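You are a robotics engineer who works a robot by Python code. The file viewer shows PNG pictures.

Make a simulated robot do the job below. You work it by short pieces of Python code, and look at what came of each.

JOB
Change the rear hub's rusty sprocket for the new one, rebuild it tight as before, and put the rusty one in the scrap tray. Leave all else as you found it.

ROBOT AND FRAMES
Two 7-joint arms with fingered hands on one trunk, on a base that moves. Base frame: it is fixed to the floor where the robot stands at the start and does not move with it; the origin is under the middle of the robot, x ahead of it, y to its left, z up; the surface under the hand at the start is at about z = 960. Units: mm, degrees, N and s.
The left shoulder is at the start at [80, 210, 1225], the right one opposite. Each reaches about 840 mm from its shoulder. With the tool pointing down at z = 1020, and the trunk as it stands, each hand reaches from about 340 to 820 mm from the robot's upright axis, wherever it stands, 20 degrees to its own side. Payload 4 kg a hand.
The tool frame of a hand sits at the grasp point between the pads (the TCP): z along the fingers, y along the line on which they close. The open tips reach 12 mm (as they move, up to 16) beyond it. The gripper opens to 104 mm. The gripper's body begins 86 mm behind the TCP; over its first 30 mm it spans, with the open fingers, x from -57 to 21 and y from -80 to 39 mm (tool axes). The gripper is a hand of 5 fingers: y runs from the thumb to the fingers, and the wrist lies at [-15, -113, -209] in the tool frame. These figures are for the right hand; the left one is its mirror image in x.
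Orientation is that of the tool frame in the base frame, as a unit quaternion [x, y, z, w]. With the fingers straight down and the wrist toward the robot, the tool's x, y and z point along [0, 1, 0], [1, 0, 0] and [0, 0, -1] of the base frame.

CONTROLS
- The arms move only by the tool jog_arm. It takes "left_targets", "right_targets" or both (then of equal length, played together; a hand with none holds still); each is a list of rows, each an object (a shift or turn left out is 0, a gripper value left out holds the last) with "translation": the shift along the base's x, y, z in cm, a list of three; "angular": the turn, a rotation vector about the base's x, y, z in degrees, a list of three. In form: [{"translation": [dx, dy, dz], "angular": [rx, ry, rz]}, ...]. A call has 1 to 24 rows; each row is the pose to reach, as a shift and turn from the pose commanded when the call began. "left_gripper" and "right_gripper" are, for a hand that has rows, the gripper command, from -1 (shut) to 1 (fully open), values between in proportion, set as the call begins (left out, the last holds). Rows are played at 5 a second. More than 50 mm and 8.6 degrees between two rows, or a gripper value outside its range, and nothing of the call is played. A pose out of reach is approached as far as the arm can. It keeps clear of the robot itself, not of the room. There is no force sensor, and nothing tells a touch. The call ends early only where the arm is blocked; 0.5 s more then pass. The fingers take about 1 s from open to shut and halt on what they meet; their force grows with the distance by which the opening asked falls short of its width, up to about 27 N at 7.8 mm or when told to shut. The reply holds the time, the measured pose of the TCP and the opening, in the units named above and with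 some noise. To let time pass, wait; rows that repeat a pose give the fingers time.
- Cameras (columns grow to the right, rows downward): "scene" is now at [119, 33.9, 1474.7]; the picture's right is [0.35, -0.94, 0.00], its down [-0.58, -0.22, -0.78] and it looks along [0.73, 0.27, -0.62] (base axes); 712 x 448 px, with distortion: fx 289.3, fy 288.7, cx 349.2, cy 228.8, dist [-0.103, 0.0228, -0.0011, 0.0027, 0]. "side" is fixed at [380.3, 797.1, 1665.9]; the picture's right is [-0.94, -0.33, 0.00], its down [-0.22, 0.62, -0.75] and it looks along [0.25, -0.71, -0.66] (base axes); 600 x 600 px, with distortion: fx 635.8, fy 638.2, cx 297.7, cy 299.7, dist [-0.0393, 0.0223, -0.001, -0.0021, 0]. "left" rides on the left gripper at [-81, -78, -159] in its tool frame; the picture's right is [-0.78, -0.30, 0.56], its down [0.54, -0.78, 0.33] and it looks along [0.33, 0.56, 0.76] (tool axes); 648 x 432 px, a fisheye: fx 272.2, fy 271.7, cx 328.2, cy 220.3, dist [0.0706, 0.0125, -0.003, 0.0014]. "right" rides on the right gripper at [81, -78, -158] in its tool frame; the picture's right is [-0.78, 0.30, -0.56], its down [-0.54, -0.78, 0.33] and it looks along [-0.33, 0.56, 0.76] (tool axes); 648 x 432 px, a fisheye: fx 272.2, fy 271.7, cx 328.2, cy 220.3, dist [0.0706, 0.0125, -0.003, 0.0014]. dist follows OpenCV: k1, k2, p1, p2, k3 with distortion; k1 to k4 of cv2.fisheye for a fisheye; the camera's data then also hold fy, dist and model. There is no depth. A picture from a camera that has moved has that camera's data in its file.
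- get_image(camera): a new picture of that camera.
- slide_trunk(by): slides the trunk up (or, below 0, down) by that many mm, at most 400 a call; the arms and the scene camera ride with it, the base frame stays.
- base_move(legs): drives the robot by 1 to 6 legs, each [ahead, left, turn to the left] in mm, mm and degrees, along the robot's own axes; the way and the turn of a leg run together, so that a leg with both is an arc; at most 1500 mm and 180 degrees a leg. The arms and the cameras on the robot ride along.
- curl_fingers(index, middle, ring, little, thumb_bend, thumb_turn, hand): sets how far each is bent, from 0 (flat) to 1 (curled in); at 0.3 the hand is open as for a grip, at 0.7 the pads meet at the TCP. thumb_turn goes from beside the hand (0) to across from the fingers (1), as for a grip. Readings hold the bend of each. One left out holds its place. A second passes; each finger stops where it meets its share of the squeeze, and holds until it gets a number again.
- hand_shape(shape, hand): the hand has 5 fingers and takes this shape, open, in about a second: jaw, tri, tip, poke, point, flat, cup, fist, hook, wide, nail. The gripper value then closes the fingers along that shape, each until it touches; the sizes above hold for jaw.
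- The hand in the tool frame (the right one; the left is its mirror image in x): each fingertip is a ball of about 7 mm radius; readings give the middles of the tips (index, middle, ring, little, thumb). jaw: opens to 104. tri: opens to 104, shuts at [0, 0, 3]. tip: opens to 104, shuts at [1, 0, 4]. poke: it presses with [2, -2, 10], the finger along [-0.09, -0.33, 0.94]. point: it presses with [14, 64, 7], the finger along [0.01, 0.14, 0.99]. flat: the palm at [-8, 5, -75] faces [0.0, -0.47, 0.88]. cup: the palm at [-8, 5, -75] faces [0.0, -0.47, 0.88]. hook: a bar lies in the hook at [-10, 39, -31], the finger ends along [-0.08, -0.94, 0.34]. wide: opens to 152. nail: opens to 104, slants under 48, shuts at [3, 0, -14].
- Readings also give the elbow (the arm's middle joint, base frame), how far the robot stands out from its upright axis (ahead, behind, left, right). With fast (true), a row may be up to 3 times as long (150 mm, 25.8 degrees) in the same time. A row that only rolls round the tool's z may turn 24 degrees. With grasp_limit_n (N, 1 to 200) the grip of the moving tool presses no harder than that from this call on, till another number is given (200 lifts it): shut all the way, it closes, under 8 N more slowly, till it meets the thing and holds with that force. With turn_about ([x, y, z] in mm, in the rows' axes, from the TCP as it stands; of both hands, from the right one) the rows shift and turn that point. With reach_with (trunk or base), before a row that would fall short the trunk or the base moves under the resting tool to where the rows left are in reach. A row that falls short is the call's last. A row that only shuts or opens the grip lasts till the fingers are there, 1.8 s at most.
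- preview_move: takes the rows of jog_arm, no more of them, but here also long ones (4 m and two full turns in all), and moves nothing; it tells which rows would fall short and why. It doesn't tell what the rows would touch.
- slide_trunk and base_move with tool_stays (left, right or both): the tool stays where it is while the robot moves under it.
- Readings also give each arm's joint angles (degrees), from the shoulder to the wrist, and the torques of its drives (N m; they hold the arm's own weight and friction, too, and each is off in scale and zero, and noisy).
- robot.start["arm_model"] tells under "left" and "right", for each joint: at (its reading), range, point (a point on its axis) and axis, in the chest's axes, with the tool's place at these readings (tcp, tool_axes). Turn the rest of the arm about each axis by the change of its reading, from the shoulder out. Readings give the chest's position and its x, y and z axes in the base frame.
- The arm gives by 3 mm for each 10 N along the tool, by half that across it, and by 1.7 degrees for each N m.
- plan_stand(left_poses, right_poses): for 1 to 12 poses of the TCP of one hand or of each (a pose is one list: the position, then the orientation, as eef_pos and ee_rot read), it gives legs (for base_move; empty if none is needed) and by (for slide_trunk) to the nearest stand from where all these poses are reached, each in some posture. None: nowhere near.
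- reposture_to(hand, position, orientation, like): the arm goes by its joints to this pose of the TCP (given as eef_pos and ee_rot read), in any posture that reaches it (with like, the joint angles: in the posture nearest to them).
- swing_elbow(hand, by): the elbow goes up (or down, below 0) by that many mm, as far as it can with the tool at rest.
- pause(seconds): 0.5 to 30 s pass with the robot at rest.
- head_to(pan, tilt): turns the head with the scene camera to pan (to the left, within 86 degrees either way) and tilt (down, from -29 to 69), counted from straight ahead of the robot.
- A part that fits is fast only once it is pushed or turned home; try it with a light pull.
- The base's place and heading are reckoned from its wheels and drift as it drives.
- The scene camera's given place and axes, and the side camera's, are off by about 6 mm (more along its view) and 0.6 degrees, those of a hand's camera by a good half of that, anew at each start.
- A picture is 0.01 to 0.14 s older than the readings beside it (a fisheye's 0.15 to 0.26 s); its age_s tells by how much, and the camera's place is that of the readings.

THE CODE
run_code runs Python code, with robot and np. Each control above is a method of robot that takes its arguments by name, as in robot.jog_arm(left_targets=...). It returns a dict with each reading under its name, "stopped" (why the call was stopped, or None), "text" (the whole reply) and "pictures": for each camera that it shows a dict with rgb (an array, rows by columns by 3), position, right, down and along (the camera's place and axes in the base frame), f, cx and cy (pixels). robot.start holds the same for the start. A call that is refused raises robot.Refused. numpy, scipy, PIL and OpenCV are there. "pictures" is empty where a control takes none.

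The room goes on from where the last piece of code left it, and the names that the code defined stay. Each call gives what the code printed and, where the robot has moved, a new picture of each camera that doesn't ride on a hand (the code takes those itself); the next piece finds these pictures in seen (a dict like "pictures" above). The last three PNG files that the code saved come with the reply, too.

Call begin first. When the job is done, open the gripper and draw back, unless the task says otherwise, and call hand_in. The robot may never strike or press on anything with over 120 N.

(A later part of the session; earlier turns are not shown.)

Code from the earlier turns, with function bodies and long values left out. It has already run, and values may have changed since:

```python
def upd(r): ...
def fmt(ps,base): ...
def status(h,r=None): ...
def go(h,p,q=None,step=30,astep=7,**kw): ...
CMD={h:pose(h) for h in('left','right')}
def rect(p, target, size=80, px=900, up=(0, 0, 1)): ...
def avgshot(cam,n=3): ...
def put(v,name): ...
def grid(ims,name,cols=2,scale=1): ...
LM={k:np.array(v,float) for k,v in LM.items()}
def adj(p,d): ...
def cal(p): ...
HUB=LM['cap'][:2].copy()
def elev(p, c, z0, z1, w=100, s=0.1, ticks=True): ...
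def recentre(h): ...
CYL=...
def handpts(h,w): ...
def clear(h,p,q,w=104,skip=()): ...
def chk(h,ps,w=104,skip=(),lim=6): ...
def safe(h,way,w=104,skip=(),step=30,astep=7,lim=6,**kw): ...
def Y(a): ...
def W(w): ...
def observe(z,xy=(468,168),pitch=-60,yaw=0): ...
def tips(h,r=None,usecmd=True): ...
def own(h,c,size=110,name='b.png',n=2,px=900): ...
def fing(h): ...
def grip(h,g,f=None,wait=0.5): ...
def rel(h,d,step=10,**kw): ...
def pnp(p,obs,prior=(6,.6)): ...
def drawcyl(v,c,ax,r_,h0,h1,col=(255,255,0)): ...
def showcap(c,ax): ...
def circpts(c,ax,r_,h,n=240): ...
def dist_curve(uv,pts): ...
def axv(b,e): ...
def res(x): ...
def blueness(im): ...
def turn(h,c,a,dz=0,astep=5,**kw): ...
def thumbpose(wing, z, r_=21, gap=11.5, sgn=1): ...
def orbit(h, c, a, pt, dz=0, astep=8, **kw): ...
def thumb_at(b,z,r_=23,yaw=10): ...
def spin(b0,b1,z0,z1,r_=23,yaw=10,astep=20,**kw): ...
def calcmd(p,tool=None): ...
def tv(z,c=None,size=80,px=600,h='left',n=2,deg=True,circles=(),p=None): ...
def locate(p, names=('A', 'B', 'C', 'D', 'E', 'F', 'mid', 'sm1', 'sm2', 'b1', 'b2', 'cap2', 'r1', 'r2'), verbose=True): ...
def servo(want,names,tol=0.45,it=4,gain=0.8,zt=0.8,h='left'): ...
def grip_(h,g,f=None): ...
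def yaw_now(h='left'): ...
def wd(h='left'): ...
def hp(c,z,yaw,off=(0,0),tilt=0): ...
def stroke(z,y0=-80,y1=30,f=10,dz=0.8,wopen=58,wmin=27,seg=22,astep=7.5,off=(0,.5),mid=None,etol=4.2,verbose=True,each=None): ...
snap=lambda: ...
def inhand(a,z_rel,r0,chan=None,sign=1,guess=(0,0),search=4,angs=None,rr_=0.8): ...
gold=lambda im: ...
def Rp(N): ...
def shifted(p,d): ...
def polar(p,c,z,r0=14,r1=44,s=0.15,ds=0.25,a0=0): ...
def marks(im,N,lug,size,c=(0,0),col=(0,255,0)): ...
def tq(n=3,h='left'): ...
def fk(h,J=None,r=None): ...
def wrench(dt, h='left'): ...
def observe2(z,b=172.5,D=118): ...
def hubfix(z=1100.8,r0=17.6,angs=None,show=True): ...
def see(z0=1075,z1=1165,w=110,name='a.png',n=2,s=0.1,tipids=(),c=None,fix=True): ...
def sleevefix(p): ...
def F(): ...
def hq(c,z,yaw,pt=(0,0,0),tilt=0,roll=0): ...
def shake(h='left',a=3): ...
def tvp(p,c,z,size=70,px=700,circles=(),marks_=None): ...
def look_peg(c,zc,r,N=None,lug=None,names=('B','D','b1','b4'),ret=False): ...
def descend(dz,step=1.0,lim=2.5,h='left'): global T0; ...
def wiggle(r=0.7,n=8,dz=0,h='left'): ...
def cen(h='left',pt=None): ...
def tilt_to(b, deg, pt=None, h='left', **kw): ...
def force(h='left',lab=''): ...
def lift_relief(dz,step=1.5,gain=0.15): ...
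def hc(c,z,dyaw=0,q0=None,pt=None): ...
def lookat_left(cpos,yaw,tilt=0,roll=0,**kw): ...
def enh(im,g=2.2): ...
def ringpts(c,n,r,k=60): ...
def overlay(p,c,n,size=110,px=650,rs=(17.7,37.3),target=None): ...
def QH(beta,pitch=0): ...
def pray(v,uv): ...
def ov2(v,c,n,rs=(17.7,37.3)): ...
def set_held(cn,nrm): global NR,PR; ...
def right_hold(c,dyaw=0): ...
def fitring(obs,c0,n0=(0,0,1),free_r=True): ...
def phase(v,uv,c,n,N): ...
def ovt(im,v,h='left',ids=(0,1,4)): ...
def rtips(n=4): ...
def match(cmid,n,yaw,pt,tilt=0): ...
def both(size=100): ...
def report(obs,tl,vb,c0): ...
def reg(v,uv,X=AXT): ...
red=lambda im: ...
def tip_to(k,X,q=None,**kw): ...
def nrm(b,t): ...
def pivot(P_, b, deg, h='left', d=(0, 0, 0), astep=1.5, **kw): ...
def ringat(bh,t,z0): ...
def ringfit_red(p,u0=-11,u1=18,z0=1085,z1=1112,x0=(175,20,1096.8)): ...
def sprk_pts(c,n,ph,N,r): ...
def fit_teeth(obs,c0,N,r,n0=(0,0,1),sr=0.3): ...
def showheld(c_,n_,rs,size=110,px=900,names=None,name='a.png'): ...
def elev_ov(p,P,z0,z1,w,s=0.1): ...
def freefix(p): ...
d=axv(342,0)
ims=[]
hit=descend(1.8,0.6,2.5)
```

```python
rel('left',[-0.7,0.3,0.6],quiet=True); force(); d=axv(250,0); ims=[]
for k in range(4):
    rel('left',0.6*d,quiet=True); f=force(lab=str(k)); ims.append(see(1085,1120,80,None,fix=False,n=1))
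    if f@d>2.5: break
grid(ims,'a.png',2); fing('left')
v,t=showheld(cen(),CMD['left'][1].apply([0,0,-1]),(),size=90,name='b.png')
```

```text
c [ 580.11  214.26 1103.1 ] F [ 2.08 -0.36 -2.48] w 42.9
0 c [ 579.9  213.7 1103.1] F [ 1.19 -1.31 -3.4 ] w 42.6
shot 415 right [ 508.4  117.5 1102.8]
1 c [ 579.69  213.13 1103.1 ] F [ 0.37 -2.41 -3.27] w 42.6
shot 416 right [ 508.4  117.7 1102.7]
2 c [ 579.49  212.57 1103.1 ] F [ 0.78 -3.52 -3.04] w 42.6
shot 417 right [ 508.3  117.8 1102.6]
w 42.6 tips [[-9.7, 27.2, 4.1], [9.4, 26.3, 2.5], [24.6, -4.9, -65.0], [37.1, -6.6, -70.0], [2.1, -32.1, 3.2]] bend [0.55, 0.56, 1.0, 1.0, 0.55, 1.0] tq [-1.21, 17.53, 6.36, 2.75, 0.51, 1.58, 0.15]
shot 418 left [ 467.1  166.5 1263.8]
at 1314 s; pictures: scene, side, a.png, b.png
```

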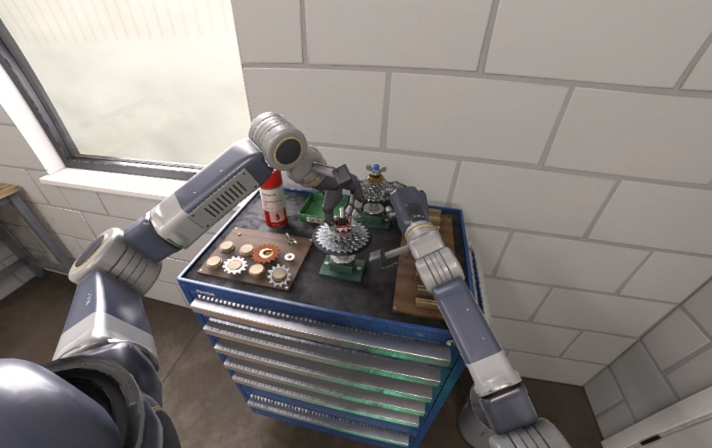

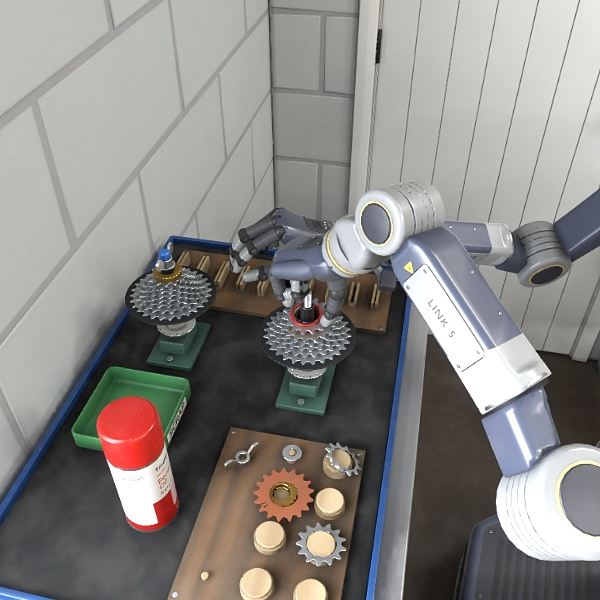

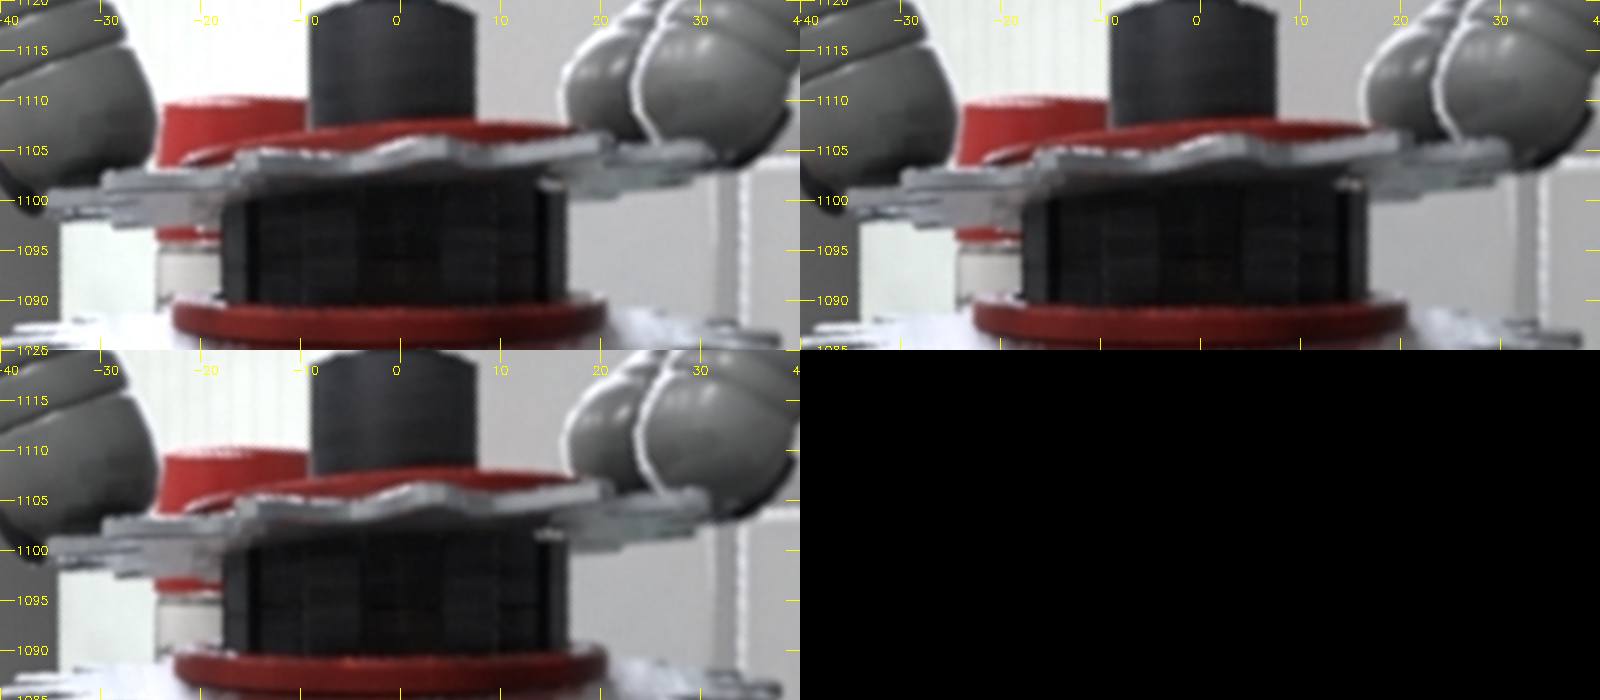

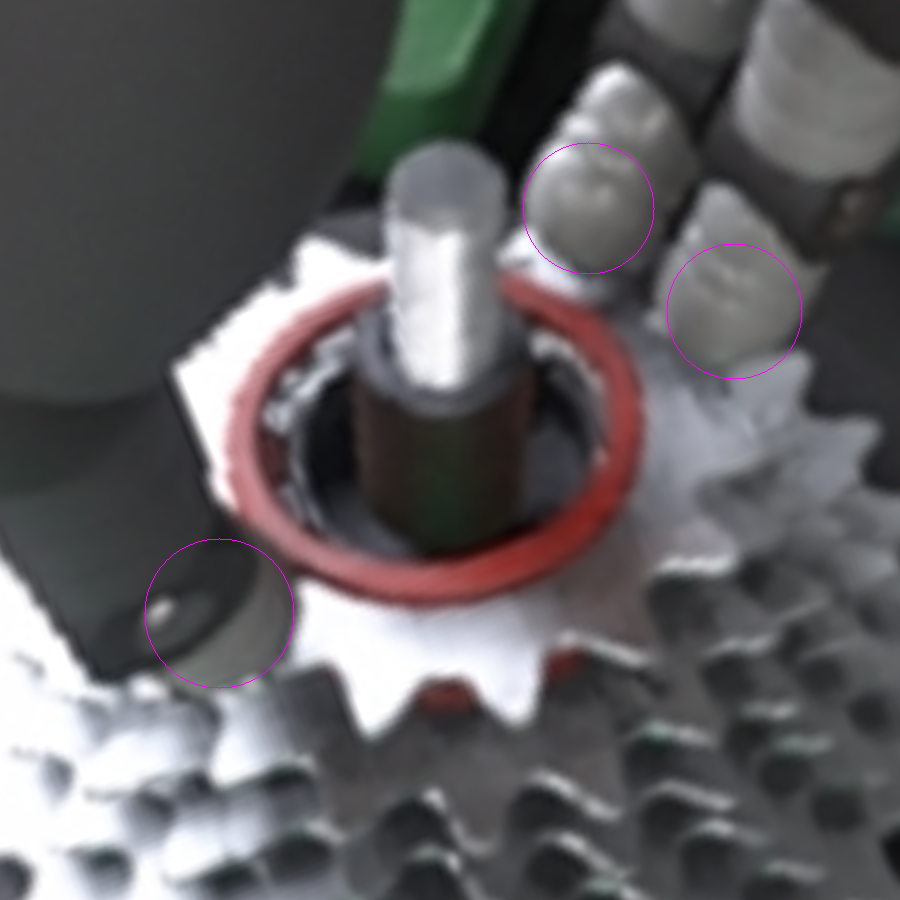

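```python
pivot(np.r_[HUB+10*axv(280,0)[:2],cen()[2]],300,2,d=(0.4,0.2,0.2)); force(); ims=[]
for dy in (2.5,2.5,-5,-2.5,-2.5,5):
    turn('left',cen(),dy,astep=1.25,quiet=True); f=force(lab='yaw %.1f'%yaw_now()); ims.append(see(1085,1120,80,None,fix=False,n=1))
    if wd()<39: break
grid(ims,'a.png',2); fing('left')
v,t=showheld(cen(),CMD['left'][1].apply([0,0,-1]),(),size=90,name='b.png')
```

```text
c [ 579.89  212.76 1103.54] F [ 4.29 -1.97  0.54] w 42.3
yaw -18.1 c [ 579.89  212.76 1103.54] F [ 2.93 -0.82 -0.49] w 42.1
shot 419 right [ 508.5  117.4 1102.7]
yaw -15.6 c [ 579.89  212.76 1103.54] F [ 2.89 -0.67 -0.66] w 41.7
shot 420 right [ 508.5  117.4 1102.8]
yaw -20.6 c [ 579.89  212.76 1103.54] F [ 3.24 -0.92 -0.67] w 42.3
shot 421 right [ 508.3  117.5 1102.8]
yaw -23.1 c [ 579.89  212.76 1103.54] F [ 3.79 -0.81 -0.58] w 42.3
shot 422 right [ 508.3  117.5 1102.8]
yaw -25.6 c [ 579.89  212.76 1103.54] F [ 7.35 -2.68 -0.27] w 39.6
shot 423 right [ 508.7  118.4 1103.8]
yaw -20.6 c [ 579.89  212.76 1103.54] F [ 6.09 -3.1   0.09] w 38.4
shot 424 right [ 508.9  118.4 1103.8]
w 38.4 tips [[-8.1, 19.5, 3.0], [9.4, 26.3, 2.5], [25.5, -3.1, -64.9], [37.1, -6.6, -70.0], [1.5, -29.8, 2.9]] bend [0.62, 0.56, 1.0, 1.0, 0.57, 1.0] tq [-1.14, 18.96, 8.2, 1.55, -0.41, 2.64, 0.19]
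shot 425 left [ 470.3  162.  1265.2]
at 1326 s; pictures: scene, side, a.png, b.png
```

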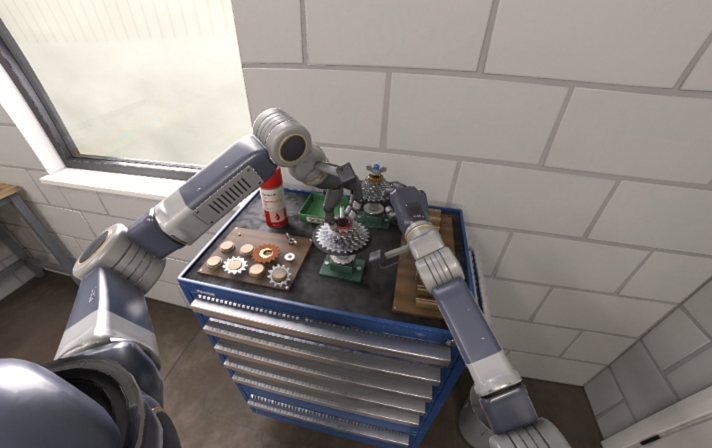

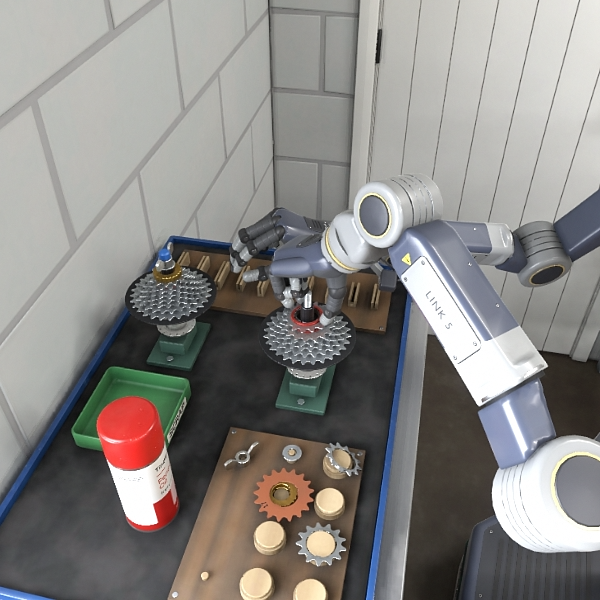

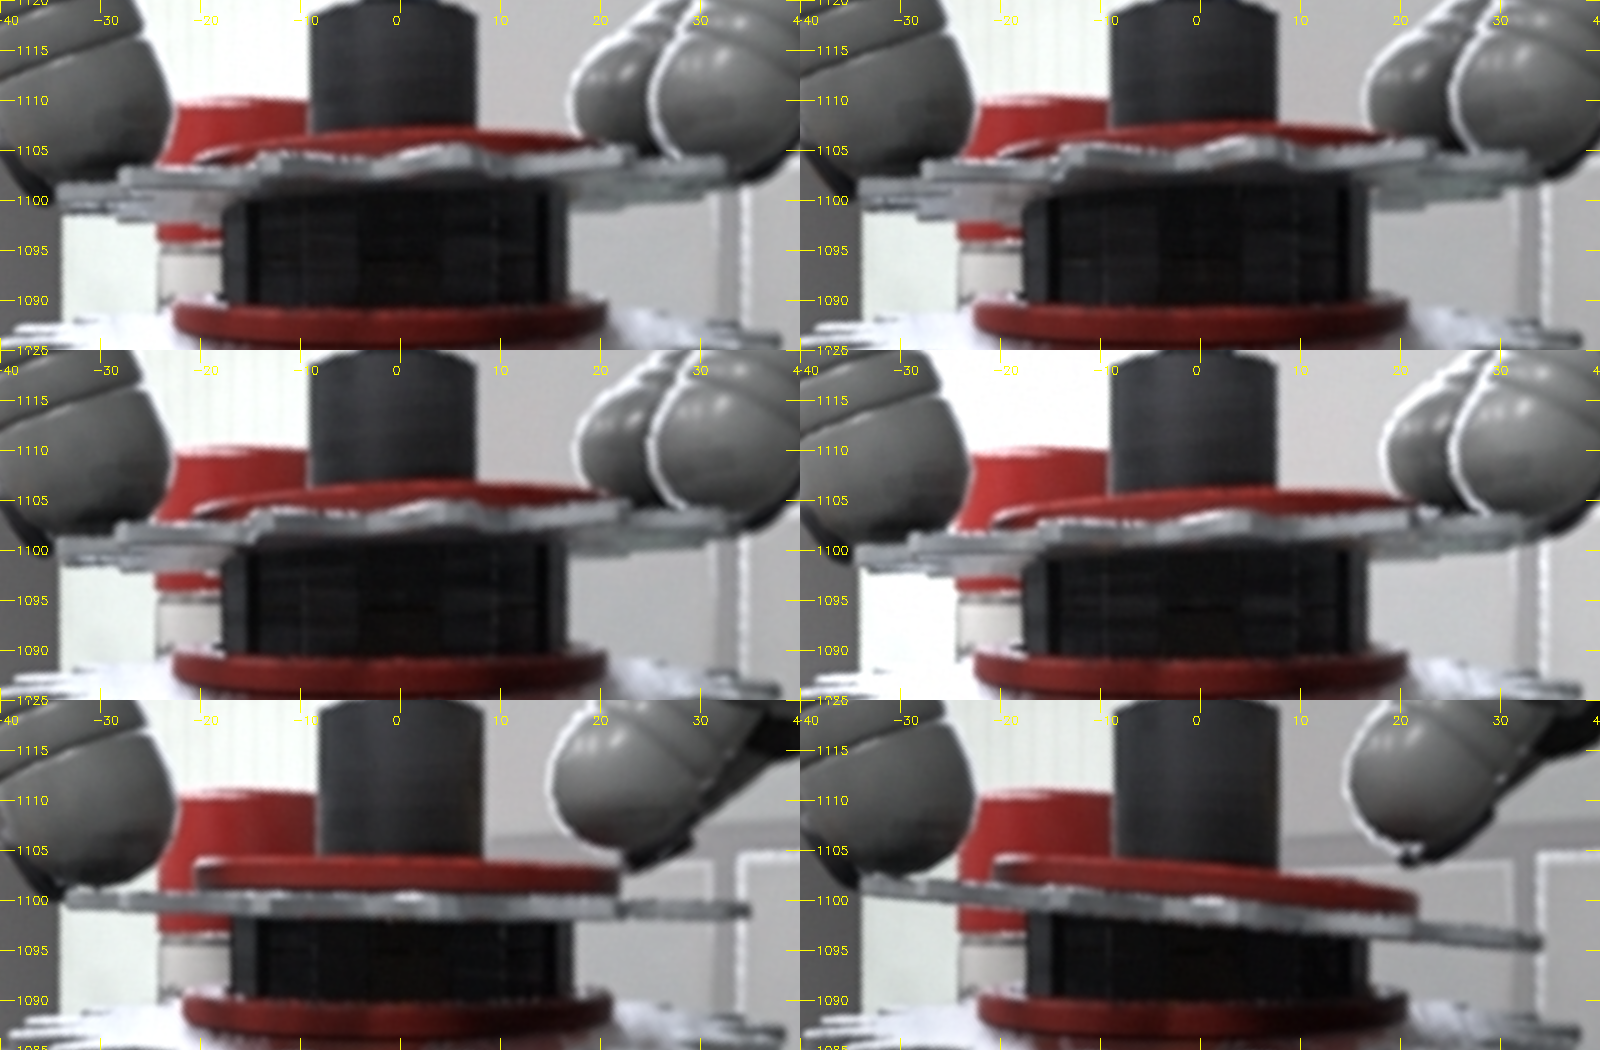

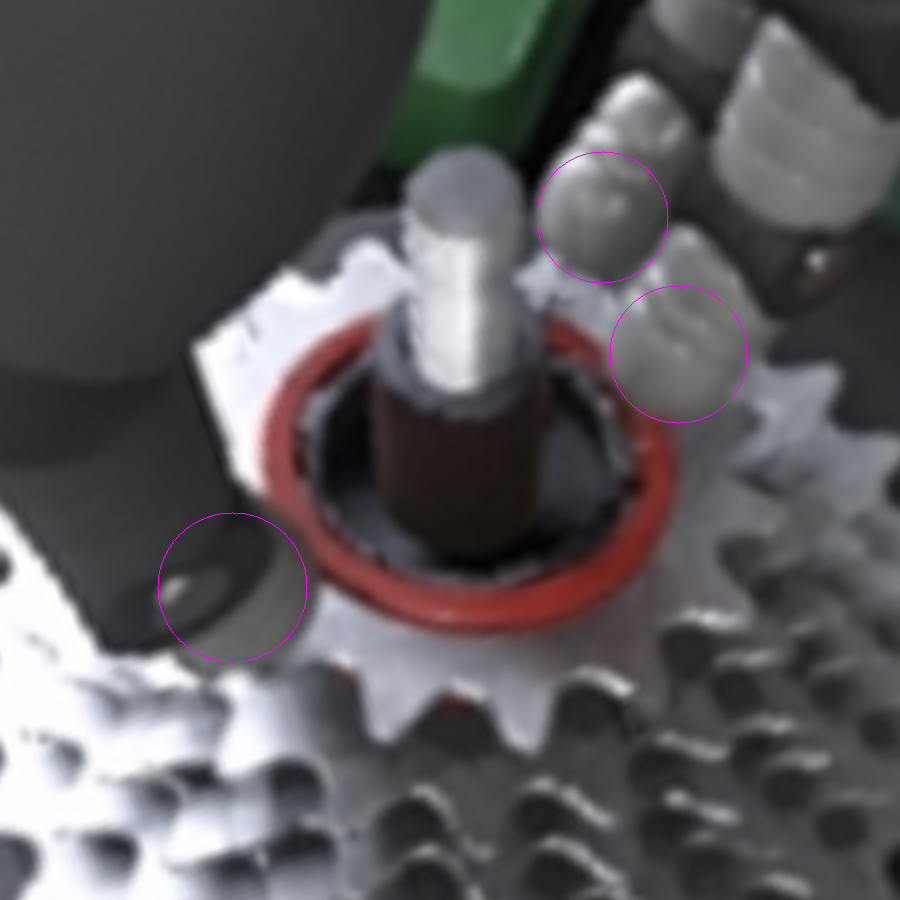

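```python
grip('left',-1,4); rel('left',[-1.5,0.6,-0.8],quiet=True); force(); ims=[see(1080,1120,80,None,fix=False,n=1)]
grip('left',W(48),4); ims.append(see(1080,1120,80,None,fix=False,n=1))
grip('left',W(60),4); ims.append(see(1080,1120,80,None,fix=False,n=1))
grip('left',W(72),6); ims.append(see(1080,1120,80,None,fix=False,n=1))
grid(ims,'a.png',2)
```

```text
w 45.0 tips [[-8.2, 24.1, 3.5], [8.7, 30.9, 3.5], [25.7, -4.3, -62.5], [36.3, -7.4, -68.1], [0.9, -31.9, 3.7]] bend [0.57, 0.52, 1.0, 1.0, 0.52, 1.0] tq [-0.06, 18.11, 7.35, 2.23, -0.21, 1.34, 0.09]
 c [ 578.39  213.36 1102.74] F [ 0.89 -0.38 -0.77] w 44.9
shot 426 right [ 508.6  116.9 1103.2]
w 48.3 tips [[-9.0, 31.0, 3.8], [8.7, 30.9, 3.5], [24.7, -7.1, -56.1], [36.1, -9.0, -61.7], [0.0, -32.4, 2.6]] bend [0.52, 0.52, 0.95, 0.96, 0.51, 1.0] tq [0.0, 18.56, 7.61, 1.63, -0.27, 1.05, 0.02]
shot 427 right [ 508.7  116.9 1103.1]
w 56.8 tips [[-8.3, 37.3, 3.3], [8.4, 36.6, 3.1], [24.7, -7.1, -56.1], [36.1, -9.0, -61.7], [-0.1, -36.6, 3.2]] bend [0.47, 0.47, 0.95, 0.96, 0.5, 1.0] tq [0.14, 18.78, 7.63, 1.85, -0.23, 1.06, 0.0]
shot 428 right [ 508.7  116.9 1103.1]
w 68.5 tips [[-9.7, 41.8, 3.2], [9.0, 42.9, 2.2], [24.7, -7.1, -56.1], [36.1, -9.0, -61.7], [-0.4, -44.1, 3.0]] bend [0.43, 0.43, 0.95, 0.96, 0.44, 0.99] tq [0.09, 18.62, 7.65, 1.82, -0.27, 1.08, -0.02]
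shot 429 right [ 508.7  116.9 1103.1]
at 1336 s; pictures: scene, side, a.png
```

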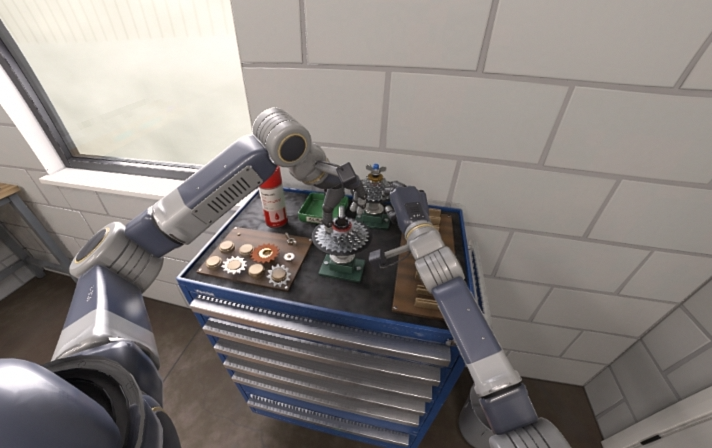

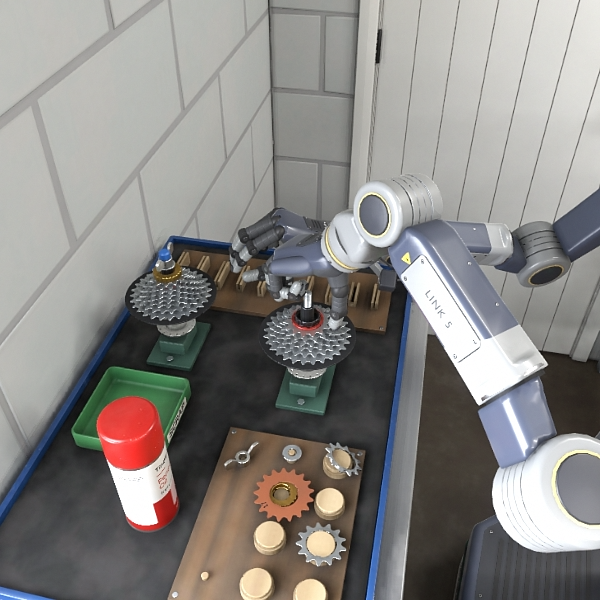

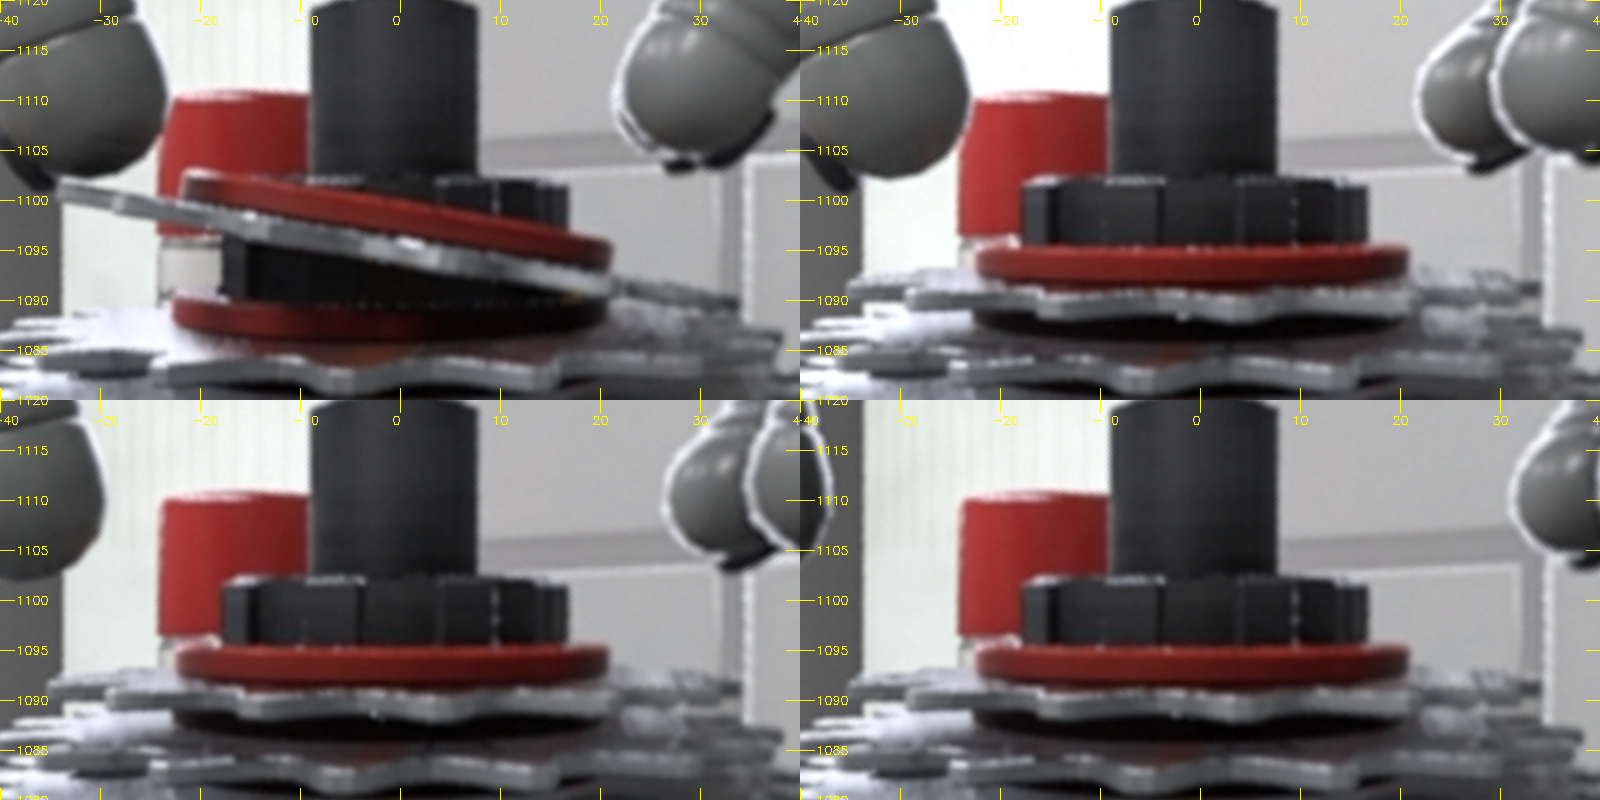

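```python
rel('left',[0,0,15],step=5,quiet=True); go('left',*hp(HUB,1170,-20),step=10,astep=3,quiet=True)
see(1070,1125,100,'c.png',fix=True)
CYL.pop('s3',None); PC=LM['C'][:2]
safe('left',[hp(HUB,1180,-20),hp((500,400),1180,-30),hp(PC,1100,-37.5),hp(PC,1020,-37.5)],w=70,quiet=True)
NM=('B','D','E','F','b4','sm2','b1')
upd(robot.pause(seconds=0.5)); a1=avgshot('left',3); q1,t1=locate(a1,NM)
safe('left',[hp(PC,1020,0),hp(PC,1020,33)],w=70,quiet=True)
upd(robot.pause(seconds=0.5)); a2=avgshot('left',3); q2,t2=locate(a2,NM)
c=np.r_[PC,983]; v1=rect(q1,c,80,750); v2=rect(q2,c,80,750); put(np.hstack([v1['rgb'],v2['rgb']]),'a.png')
put(np.hstack([tvp(q1,PC,983,size=70,circles=(17.7,29.3)),tvp(q2,PC,983,size=70,circles=(17.7,29.3))]),'b.png')
```

```text
shot 430 right [ 508.7  116.6 1103.1]
shot 431 left [ 365.2  435.8 1180.1]
tcp [ 477.13  451.78 1019.14] minus cmd [-1.98 -0.99 -0.86] rot [0.05 0.19 0.16] {'B': np.float64(0.2), 'D': np.float64(1.4), 'E': np.float64(0.1), 'F': np.float64(8.0), 'b4': np.float64(0.1), 'sm2': np.float64(5.5), 'b1': np.float64(0.2)}
shot 432 left [ 457.9  342.8 1178.8]
tcp [ 477.97  453.31 1018.95] minus cmd [-1.13  0.54 -1.05] rot [0.18 0.05 0.03] {'B': np.float64(0.3), 'D': np.float64(0.7), 'E': np.float64(0.1), 'F': np.float64(8.1), 'b4': np.float64(1.9), 'sm2': np.float64(0.3), 'b1': np.float64(0.4)}
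at 1346 s; pictures: scene, side, c.png, a.png, b.png
```

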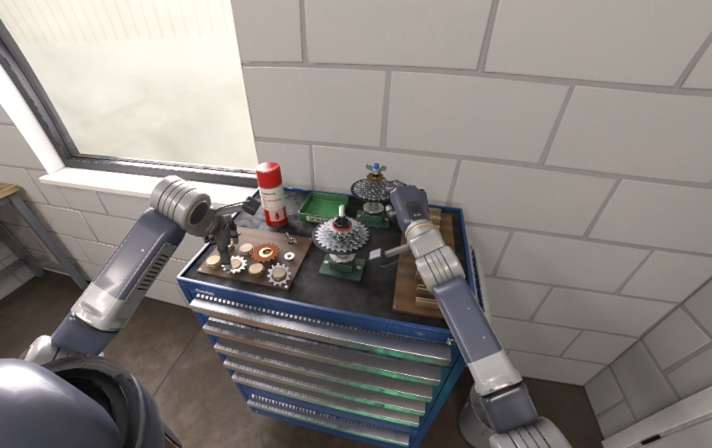

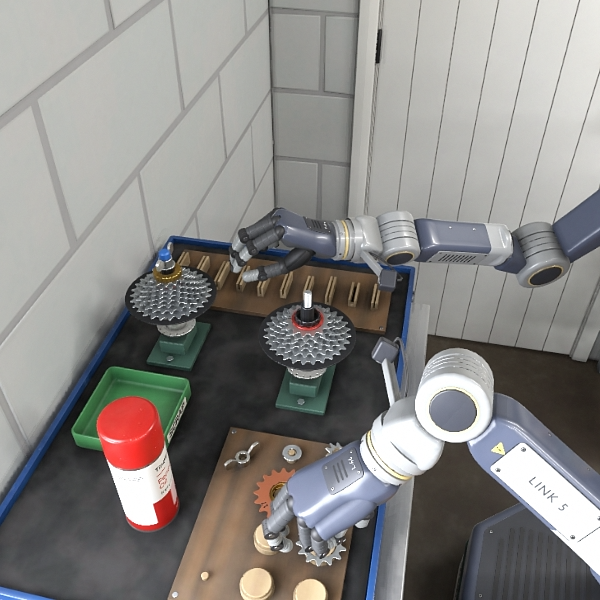

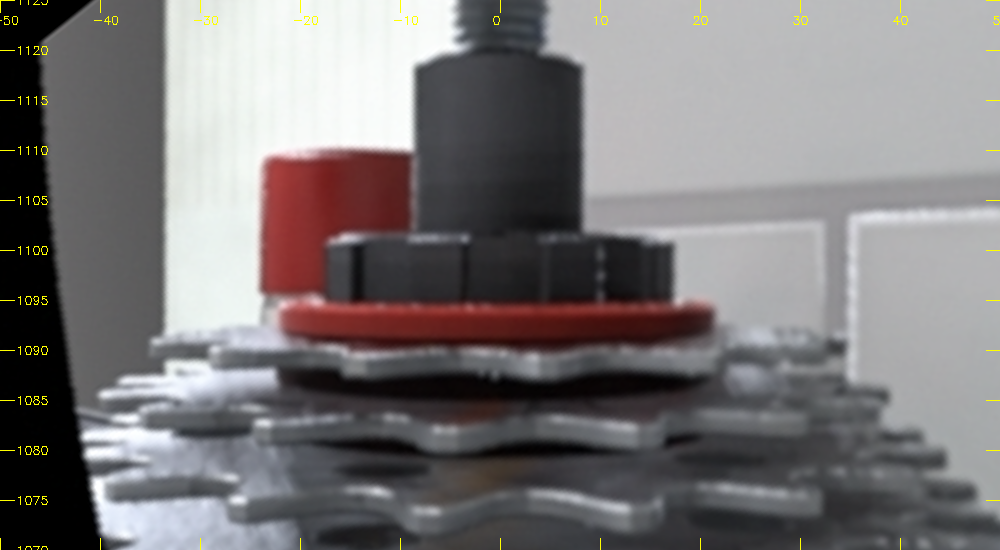

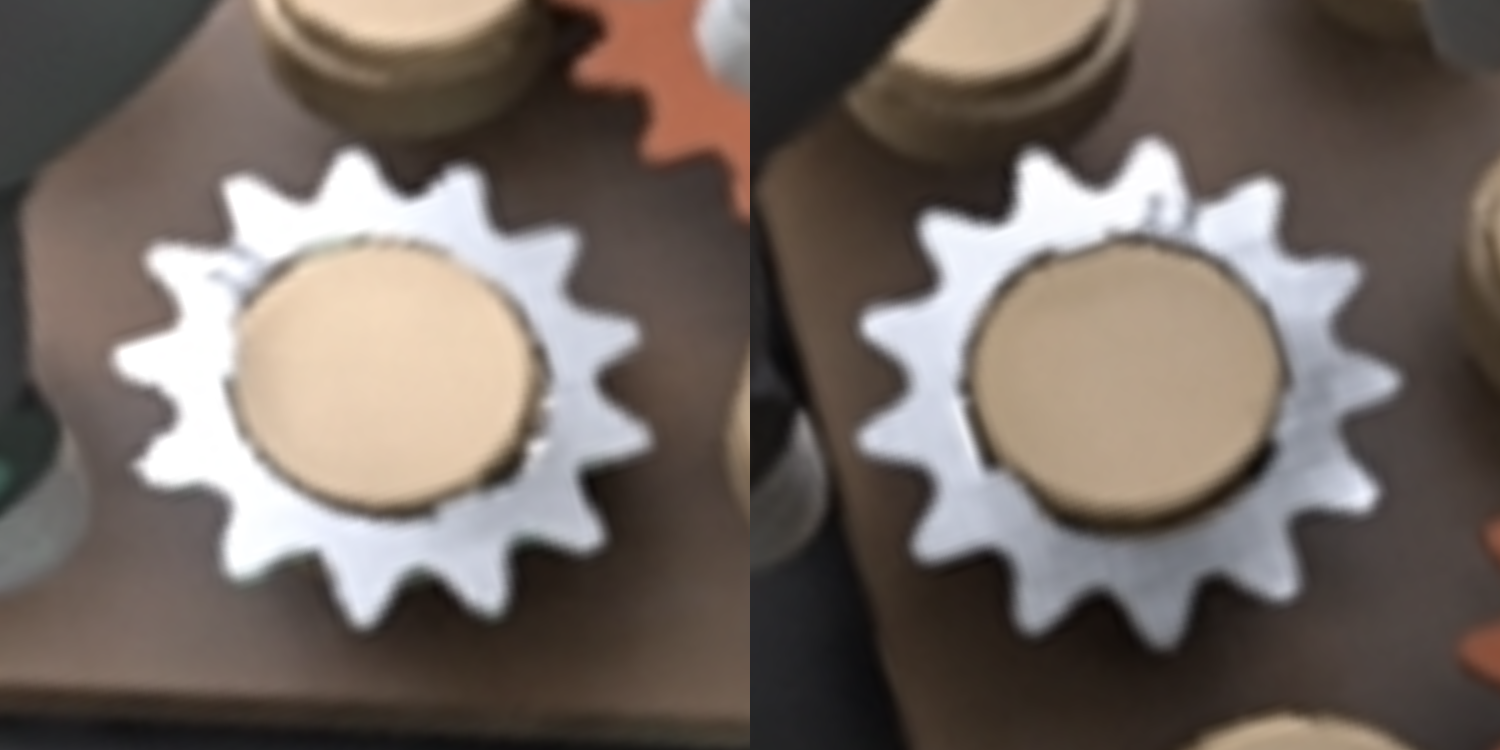

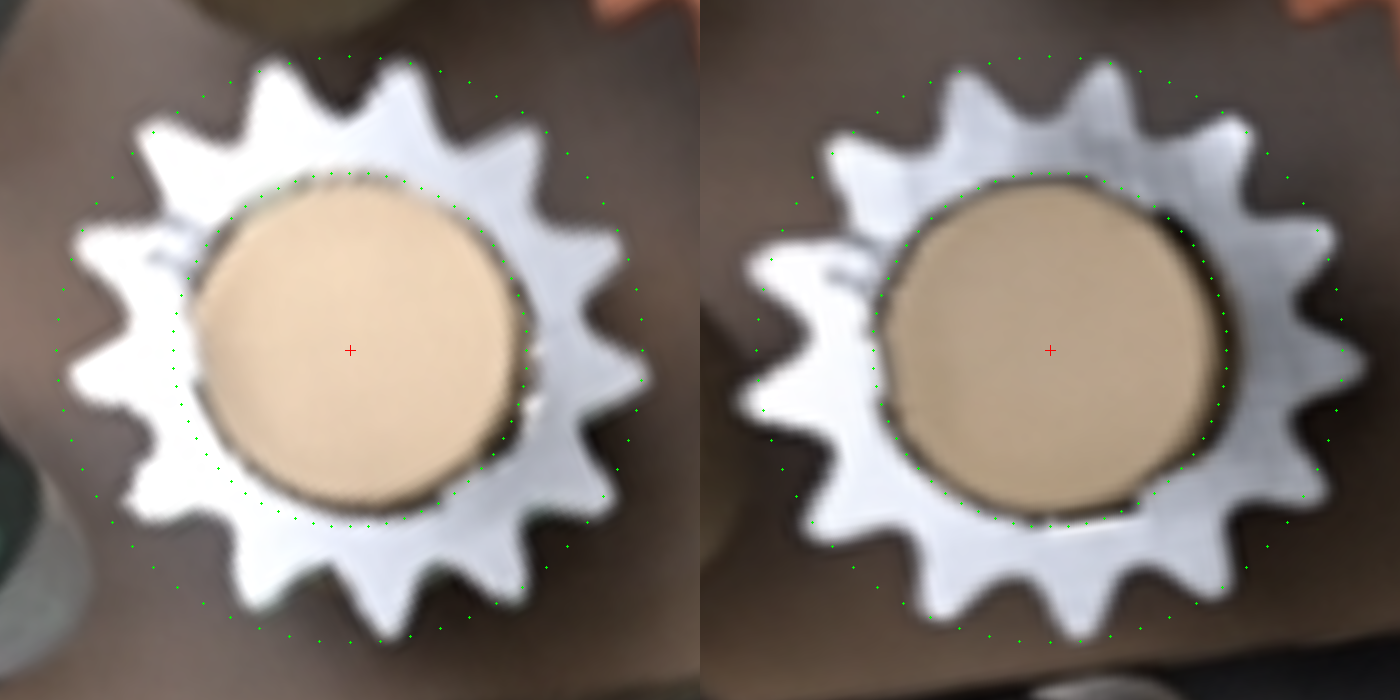

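```python
u1=[(352,147),(466,165),(574,231),(638,329),(652,441),(600,548),(494,617),(365,629),(234,579),(136,470),(113,358),(149,251),(233,177)]
u2=np.array([(1152,138),(1272,180),(1360,267),(1402,381),(1375,503),(1291,598),(1165,650),(1028,636),(915,553),(858,438),(862,324),(925,213),(1031,147)])-[750,0]
c2,n2,ph2=fit_teeth([(v1,u1),(v2,u2)],np.r_[PC,983],13,29.3)
fit_teeth([(v1,u1)],np.r_[PC,983],13,29.3,sr=.02); fit_teeth([(v2,u2)],np.r_[PC,983],13,29.3,sr=.02)
print('gaps',np.round((ph2+180/13+360/13*np.arange(13))%360,1))
```

```text
c [479.06 451.4  983.96] tilt 8.6 low side 275 tooth phase 18.7 dr -0.16 rms 0.29
c [479.95 451.49 982.26] tilt 9.2 low side 269 tooth phase 19.2 dr -0.00 rms 0.28
c [479.25 452.23 982.58] tilt 9.3 low side 278 tooth phase 18.5 dr -0.00 rms 0.23
gaps [ 32.5  60.2  87.9 115.6 143.3 171.  198.7 226.4 254.1 281.8 309.4 337.1   4.8]
at 1346 s; pictures: none, as the robot has not moved
```

```python
NM=('B','D','E','b4','sm2','b1','b3')
c2=np.array([479.4,451.7,982.9]); n2=nrm(275,9); PT0=np.array([1,-2,7.8])
pw,qw=match(c2,n2,46.4,PT0)
print(robot.preview_move(left_targets=fmt([(pw+[0,0,25],qw),(pw,qw)],CMD['left']))['text'][:200])
print({k:round(float(x),1) for k,x in chk('left',[(pw,qw)],66,skip=('s2','pegC'),lim=-99).items() if x<40})
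grip_('left',W(66),6)
safe('left',[(pw+[1.2,-0.5,16],qw)],w=66,skip=('s2','pegC'),astep=4,step=8,quiet=True)
a,q_,t=servo(pw+[0,0,14],NM,it=3); off=CMD['left'][0]-t; print('cmd-true',off)
rel('left',[0,0,-8],step=3,quiet=True); T0=tq(2); descend(4,2,2.5)
a,q_,t=servo(pw,NM)
v,t=showheld(c2,n2,(29.3,22.6),size=100,names=NM); status('left')
```

```text
every row is in reach
left fingertips at the last pose, as now bent (base frame): [[516.0, 476.0, 990.0], [504.0, 489.0, 992.0], [459.0, 455.0, 1047.0], [450.0, 460.0, 1054.0], [451.0, 420.0, 982.0]]
{'pegB': 16.8, 'pegD': 15.0, 'pegE': 3.0, 'pegF': 17.7, 'rusty': 31.8}
shot 433 left [ 490.3  314.2 1144.1]
tcp [ 481.66  451.34 1005.49] minus cmd [-1.15  0.61 -1.2 ] rot [-0.03 -0.07 -0.07] {'B': np.float64(0.4), 'D': np.float64(1.0), 'E': np.float64(0.1), 'b4': np.float64(3.2), 'sm2': np.float64(0.1), 'b1': np.float64(0.1), 'b3': np.float64(0.0)}
  servo err [-0.05 -0.11 -0.8 ]
cmd-true [ 1.15 -0.61  1.2 ]
z 996.7 F [ 0.93  0.71 -0.87] w 64.3
z 994.7 F [ 0.28  0.27 -0.61] w 64.3
shot 434 left [ 487.5  315.3 1133.8]
tcp [480.81 451.76 994.46] minus cmd [-2.    1.02 -0.24] rot [-0.13 -0.08 -0.08] {'B': np.float64(0.1), 'D': np.float64(1.0), 'E': np.float64(0.1), 'b4': np.float64(4.2), 'sm2': np.float64(0.3), 'b1': np.float64(0.1), 'b3': np.float64(0.2)}
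  servo err [ 0.8  -0.52 -3.76]
shot 435 left [ 488.8  313.9 1130.4]
  servo err [-0.34  0.21 -0.08]
shot 436 left [ 488.8  313.9 1130.4]
left t 1354.4 pos [484.4 450.5 991.2] err [ 0.95  0.18 -0.48] aerr [-0.02 -0.03 -0.11] w 64.3 J [71.7, 62.3, -72.1, 103.1, 22.8, -96.3, 55.4] stopped None
at 1354 s; pictures: scene, side, a.png
```

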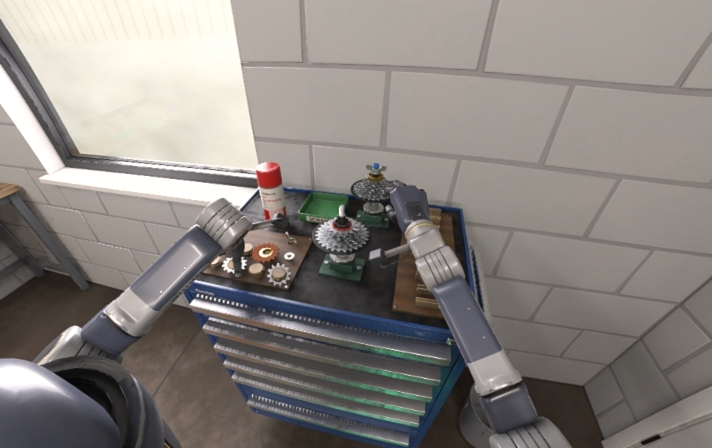

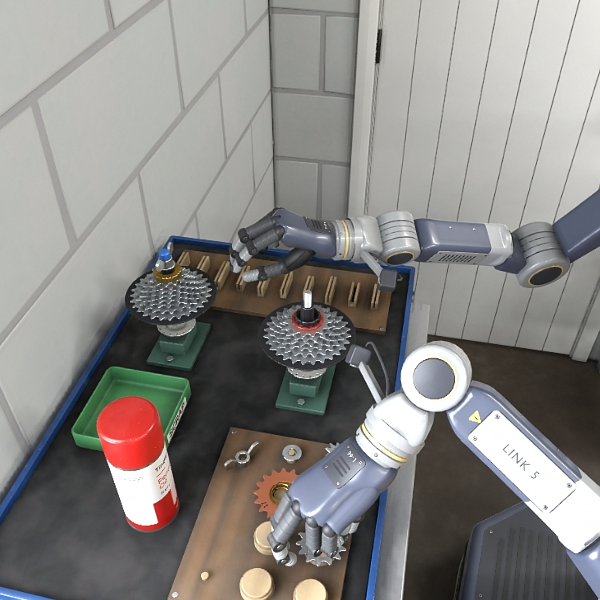

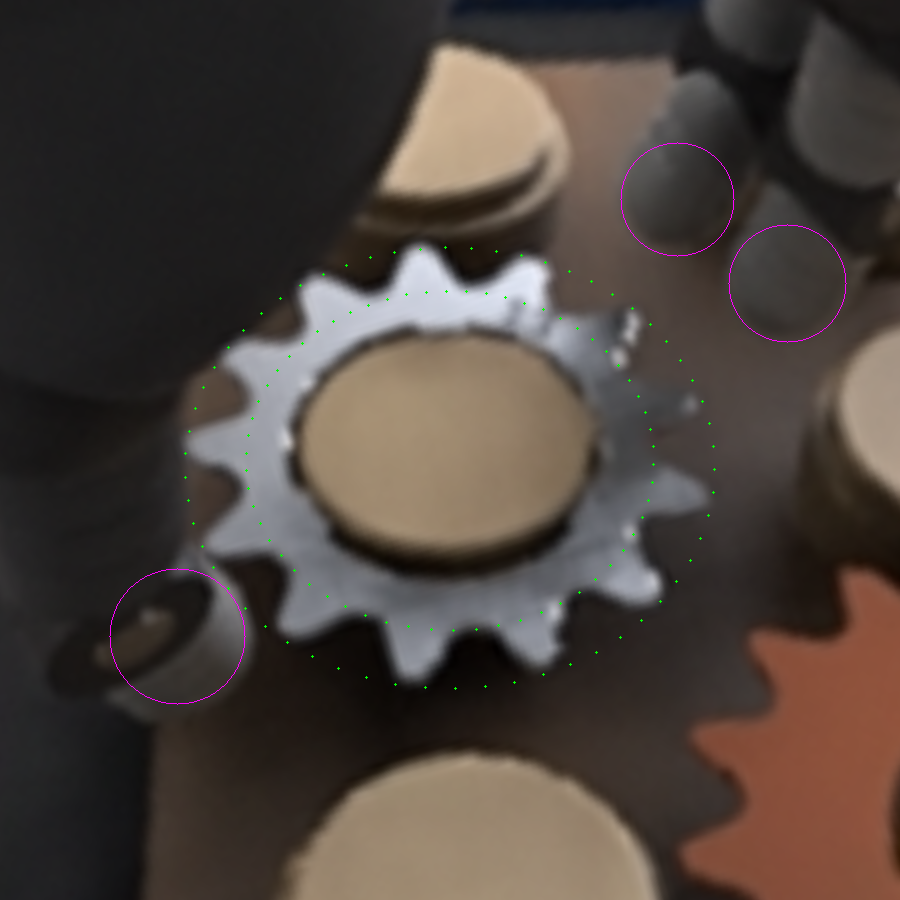

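```python
T0=tq(3)
grip('left',W(54),9); grip('left',-1,9); upd(robot.pause(seconds=1)); fing('left'); force()
v,t=showheld(c2,n2,(29.3,22.6),size=100,names=NM)
```

```text
w 53.9 tips [[-9.6, 33.9, 3.2], [9.7, 33.8, 4.6], [25.5, -7.4, -54.6], [36.1, -7.6, -60.7], [0.2, -35.5, 3.2]] bend [0.49, 0.49, 0.95, 0.96, 0.5, 1.0] tq [0.13, 16.58, 6.31, 4.46, -1.01, 0.54, 0.01]
w 40.0 tips [[-7.5, 23.5, 3.0], [9.7, 28.0, 2.7], [24.9, -7.6, -60.7], [35.3, -7.6, -66.5], [0.4, -27.1, 2.8]] bend [0.57, 0.54, 0.99, 1.0, 0.55, 1.0] tq [0.25, 16.09, 5.37, 2.79, -1.13, 0.62, -0.02]
w 40.0 tips [[-7.5, 23.5, 3.0], [9.7, 28.0, 2.7], [24.8, -6.0, -65.3], [37.0, -6.3, -70.2], [0.4, -27.1, 2.8]] bend [0.57, 0.54, 1.0, 1.0, 0.55, 1.0] tq [0.24, 16.01, 5.61, 2.95, -1.16, 0.71, -0.01]
 c [480.37 451.25 983.15] F [ 2.76  2.61 -4.35] w 40.0
shot 437 left [ 489.1  314.3 1132.8]
at 1361 s; pictures: scene, side, a.png
```

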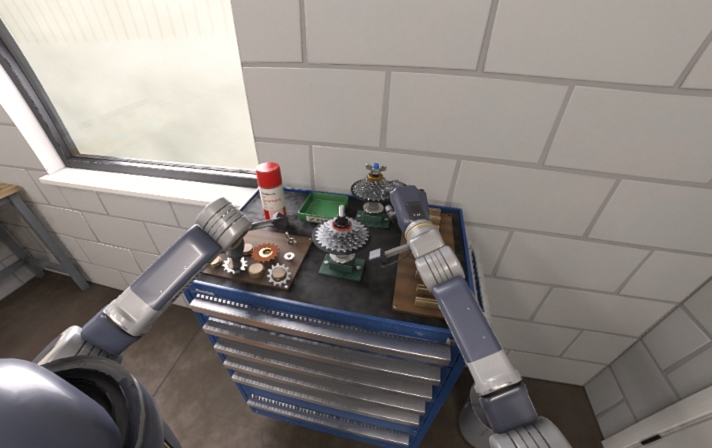

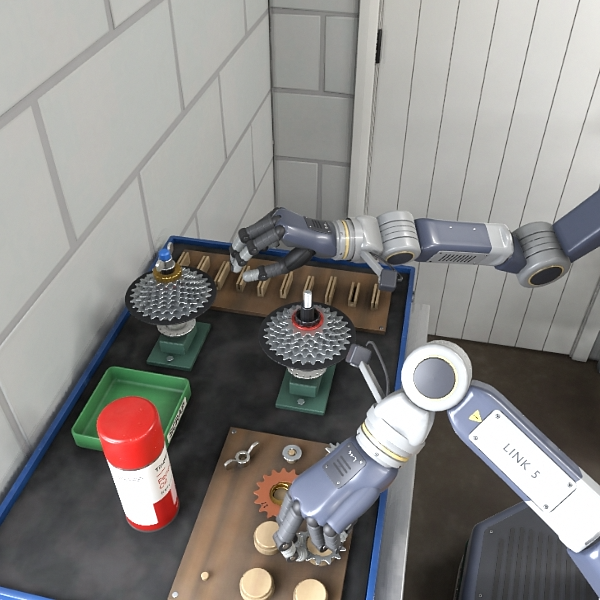

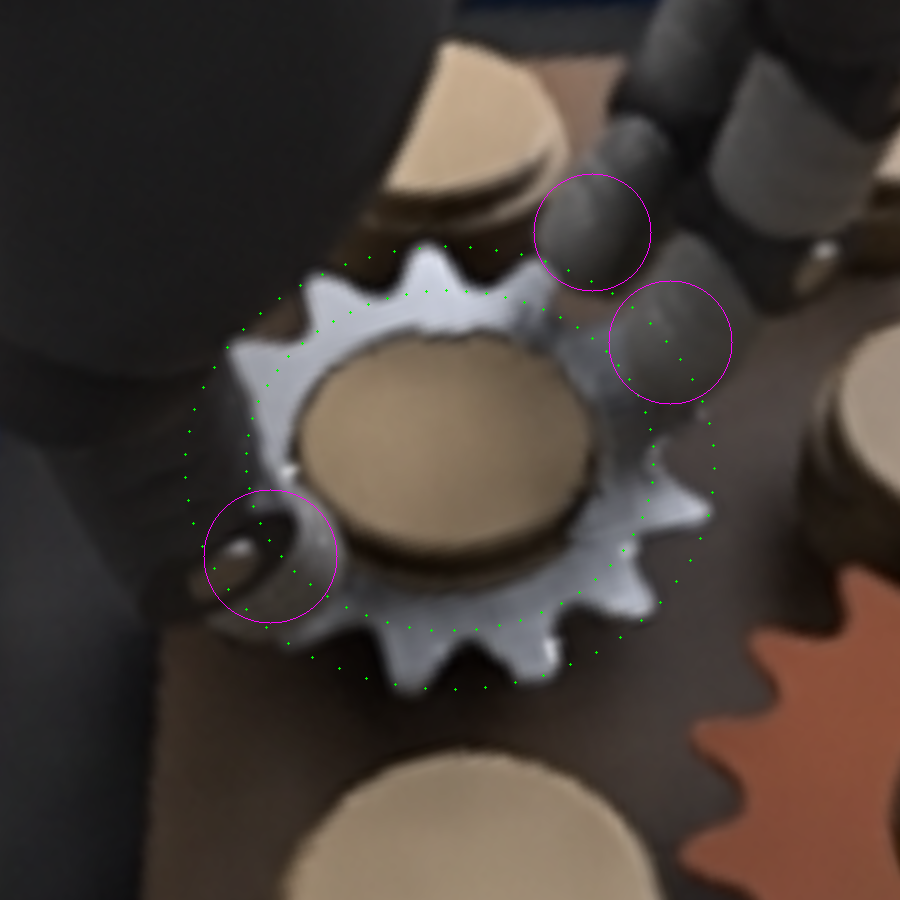

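```python
PT=CMD['left'][1].inv().apply(c2-[0,0,1]-t); print('PT',PT); W0=wd()
lift_relief(9,1.5)
rel('left',[0,0,8],step=4,quiet=True)
cc=cen(); go('left',*hq(cc,cc[2]+6,46.4,PT),step=4,astep=2,quiet=True); fing('left')
v,t=showheld(cen(),(0,0,1),(29.3,17.7),size=80)
```

```text
PT [ 0.87 -1.99  9.81]
F [ 2.61  2.39 -4.28] M [ 0.05  0.01 -0.  ]
p [483.06 449.96 993.18] F [ 1.82  2.19 -0.37] w 39.9
p [482.79 449.63 994.68] F [ 1.52  1.85 -0.5 ] w 39.8
p [482.56 449.36 996.18] F [ 0.08  0.19 -0.43] w 39.8
p [482.56 449.36 997.68] F [ 0.44  0.15 -0.35] w 39.8
p [482.56 449.36 999.18] F [ 0.38  0.27 -0.44] w 39.8
p [ 482.56  449.36 1000.68] F [ 0.27 -0.05 -0.23] w 39.8
w 39.8 tips [[-9.4, 25.4, 3.1], [8.9, 29.6, 4.1], [25.3, -3.9, -66.1], [36.8, -6.0, -70.8], [1.0, -27.0, 3.1]] bend [0.57, 0.54, 1.0, 1.0, 0.55, 1.0] tq [0.47, 17.18, 6.05, 3.85, -0.88, 0.79, -0.07]
shot 438 left [ 487.9  339.2 1172.9]
at 1370 s; pictures: scene, side, a.png
```

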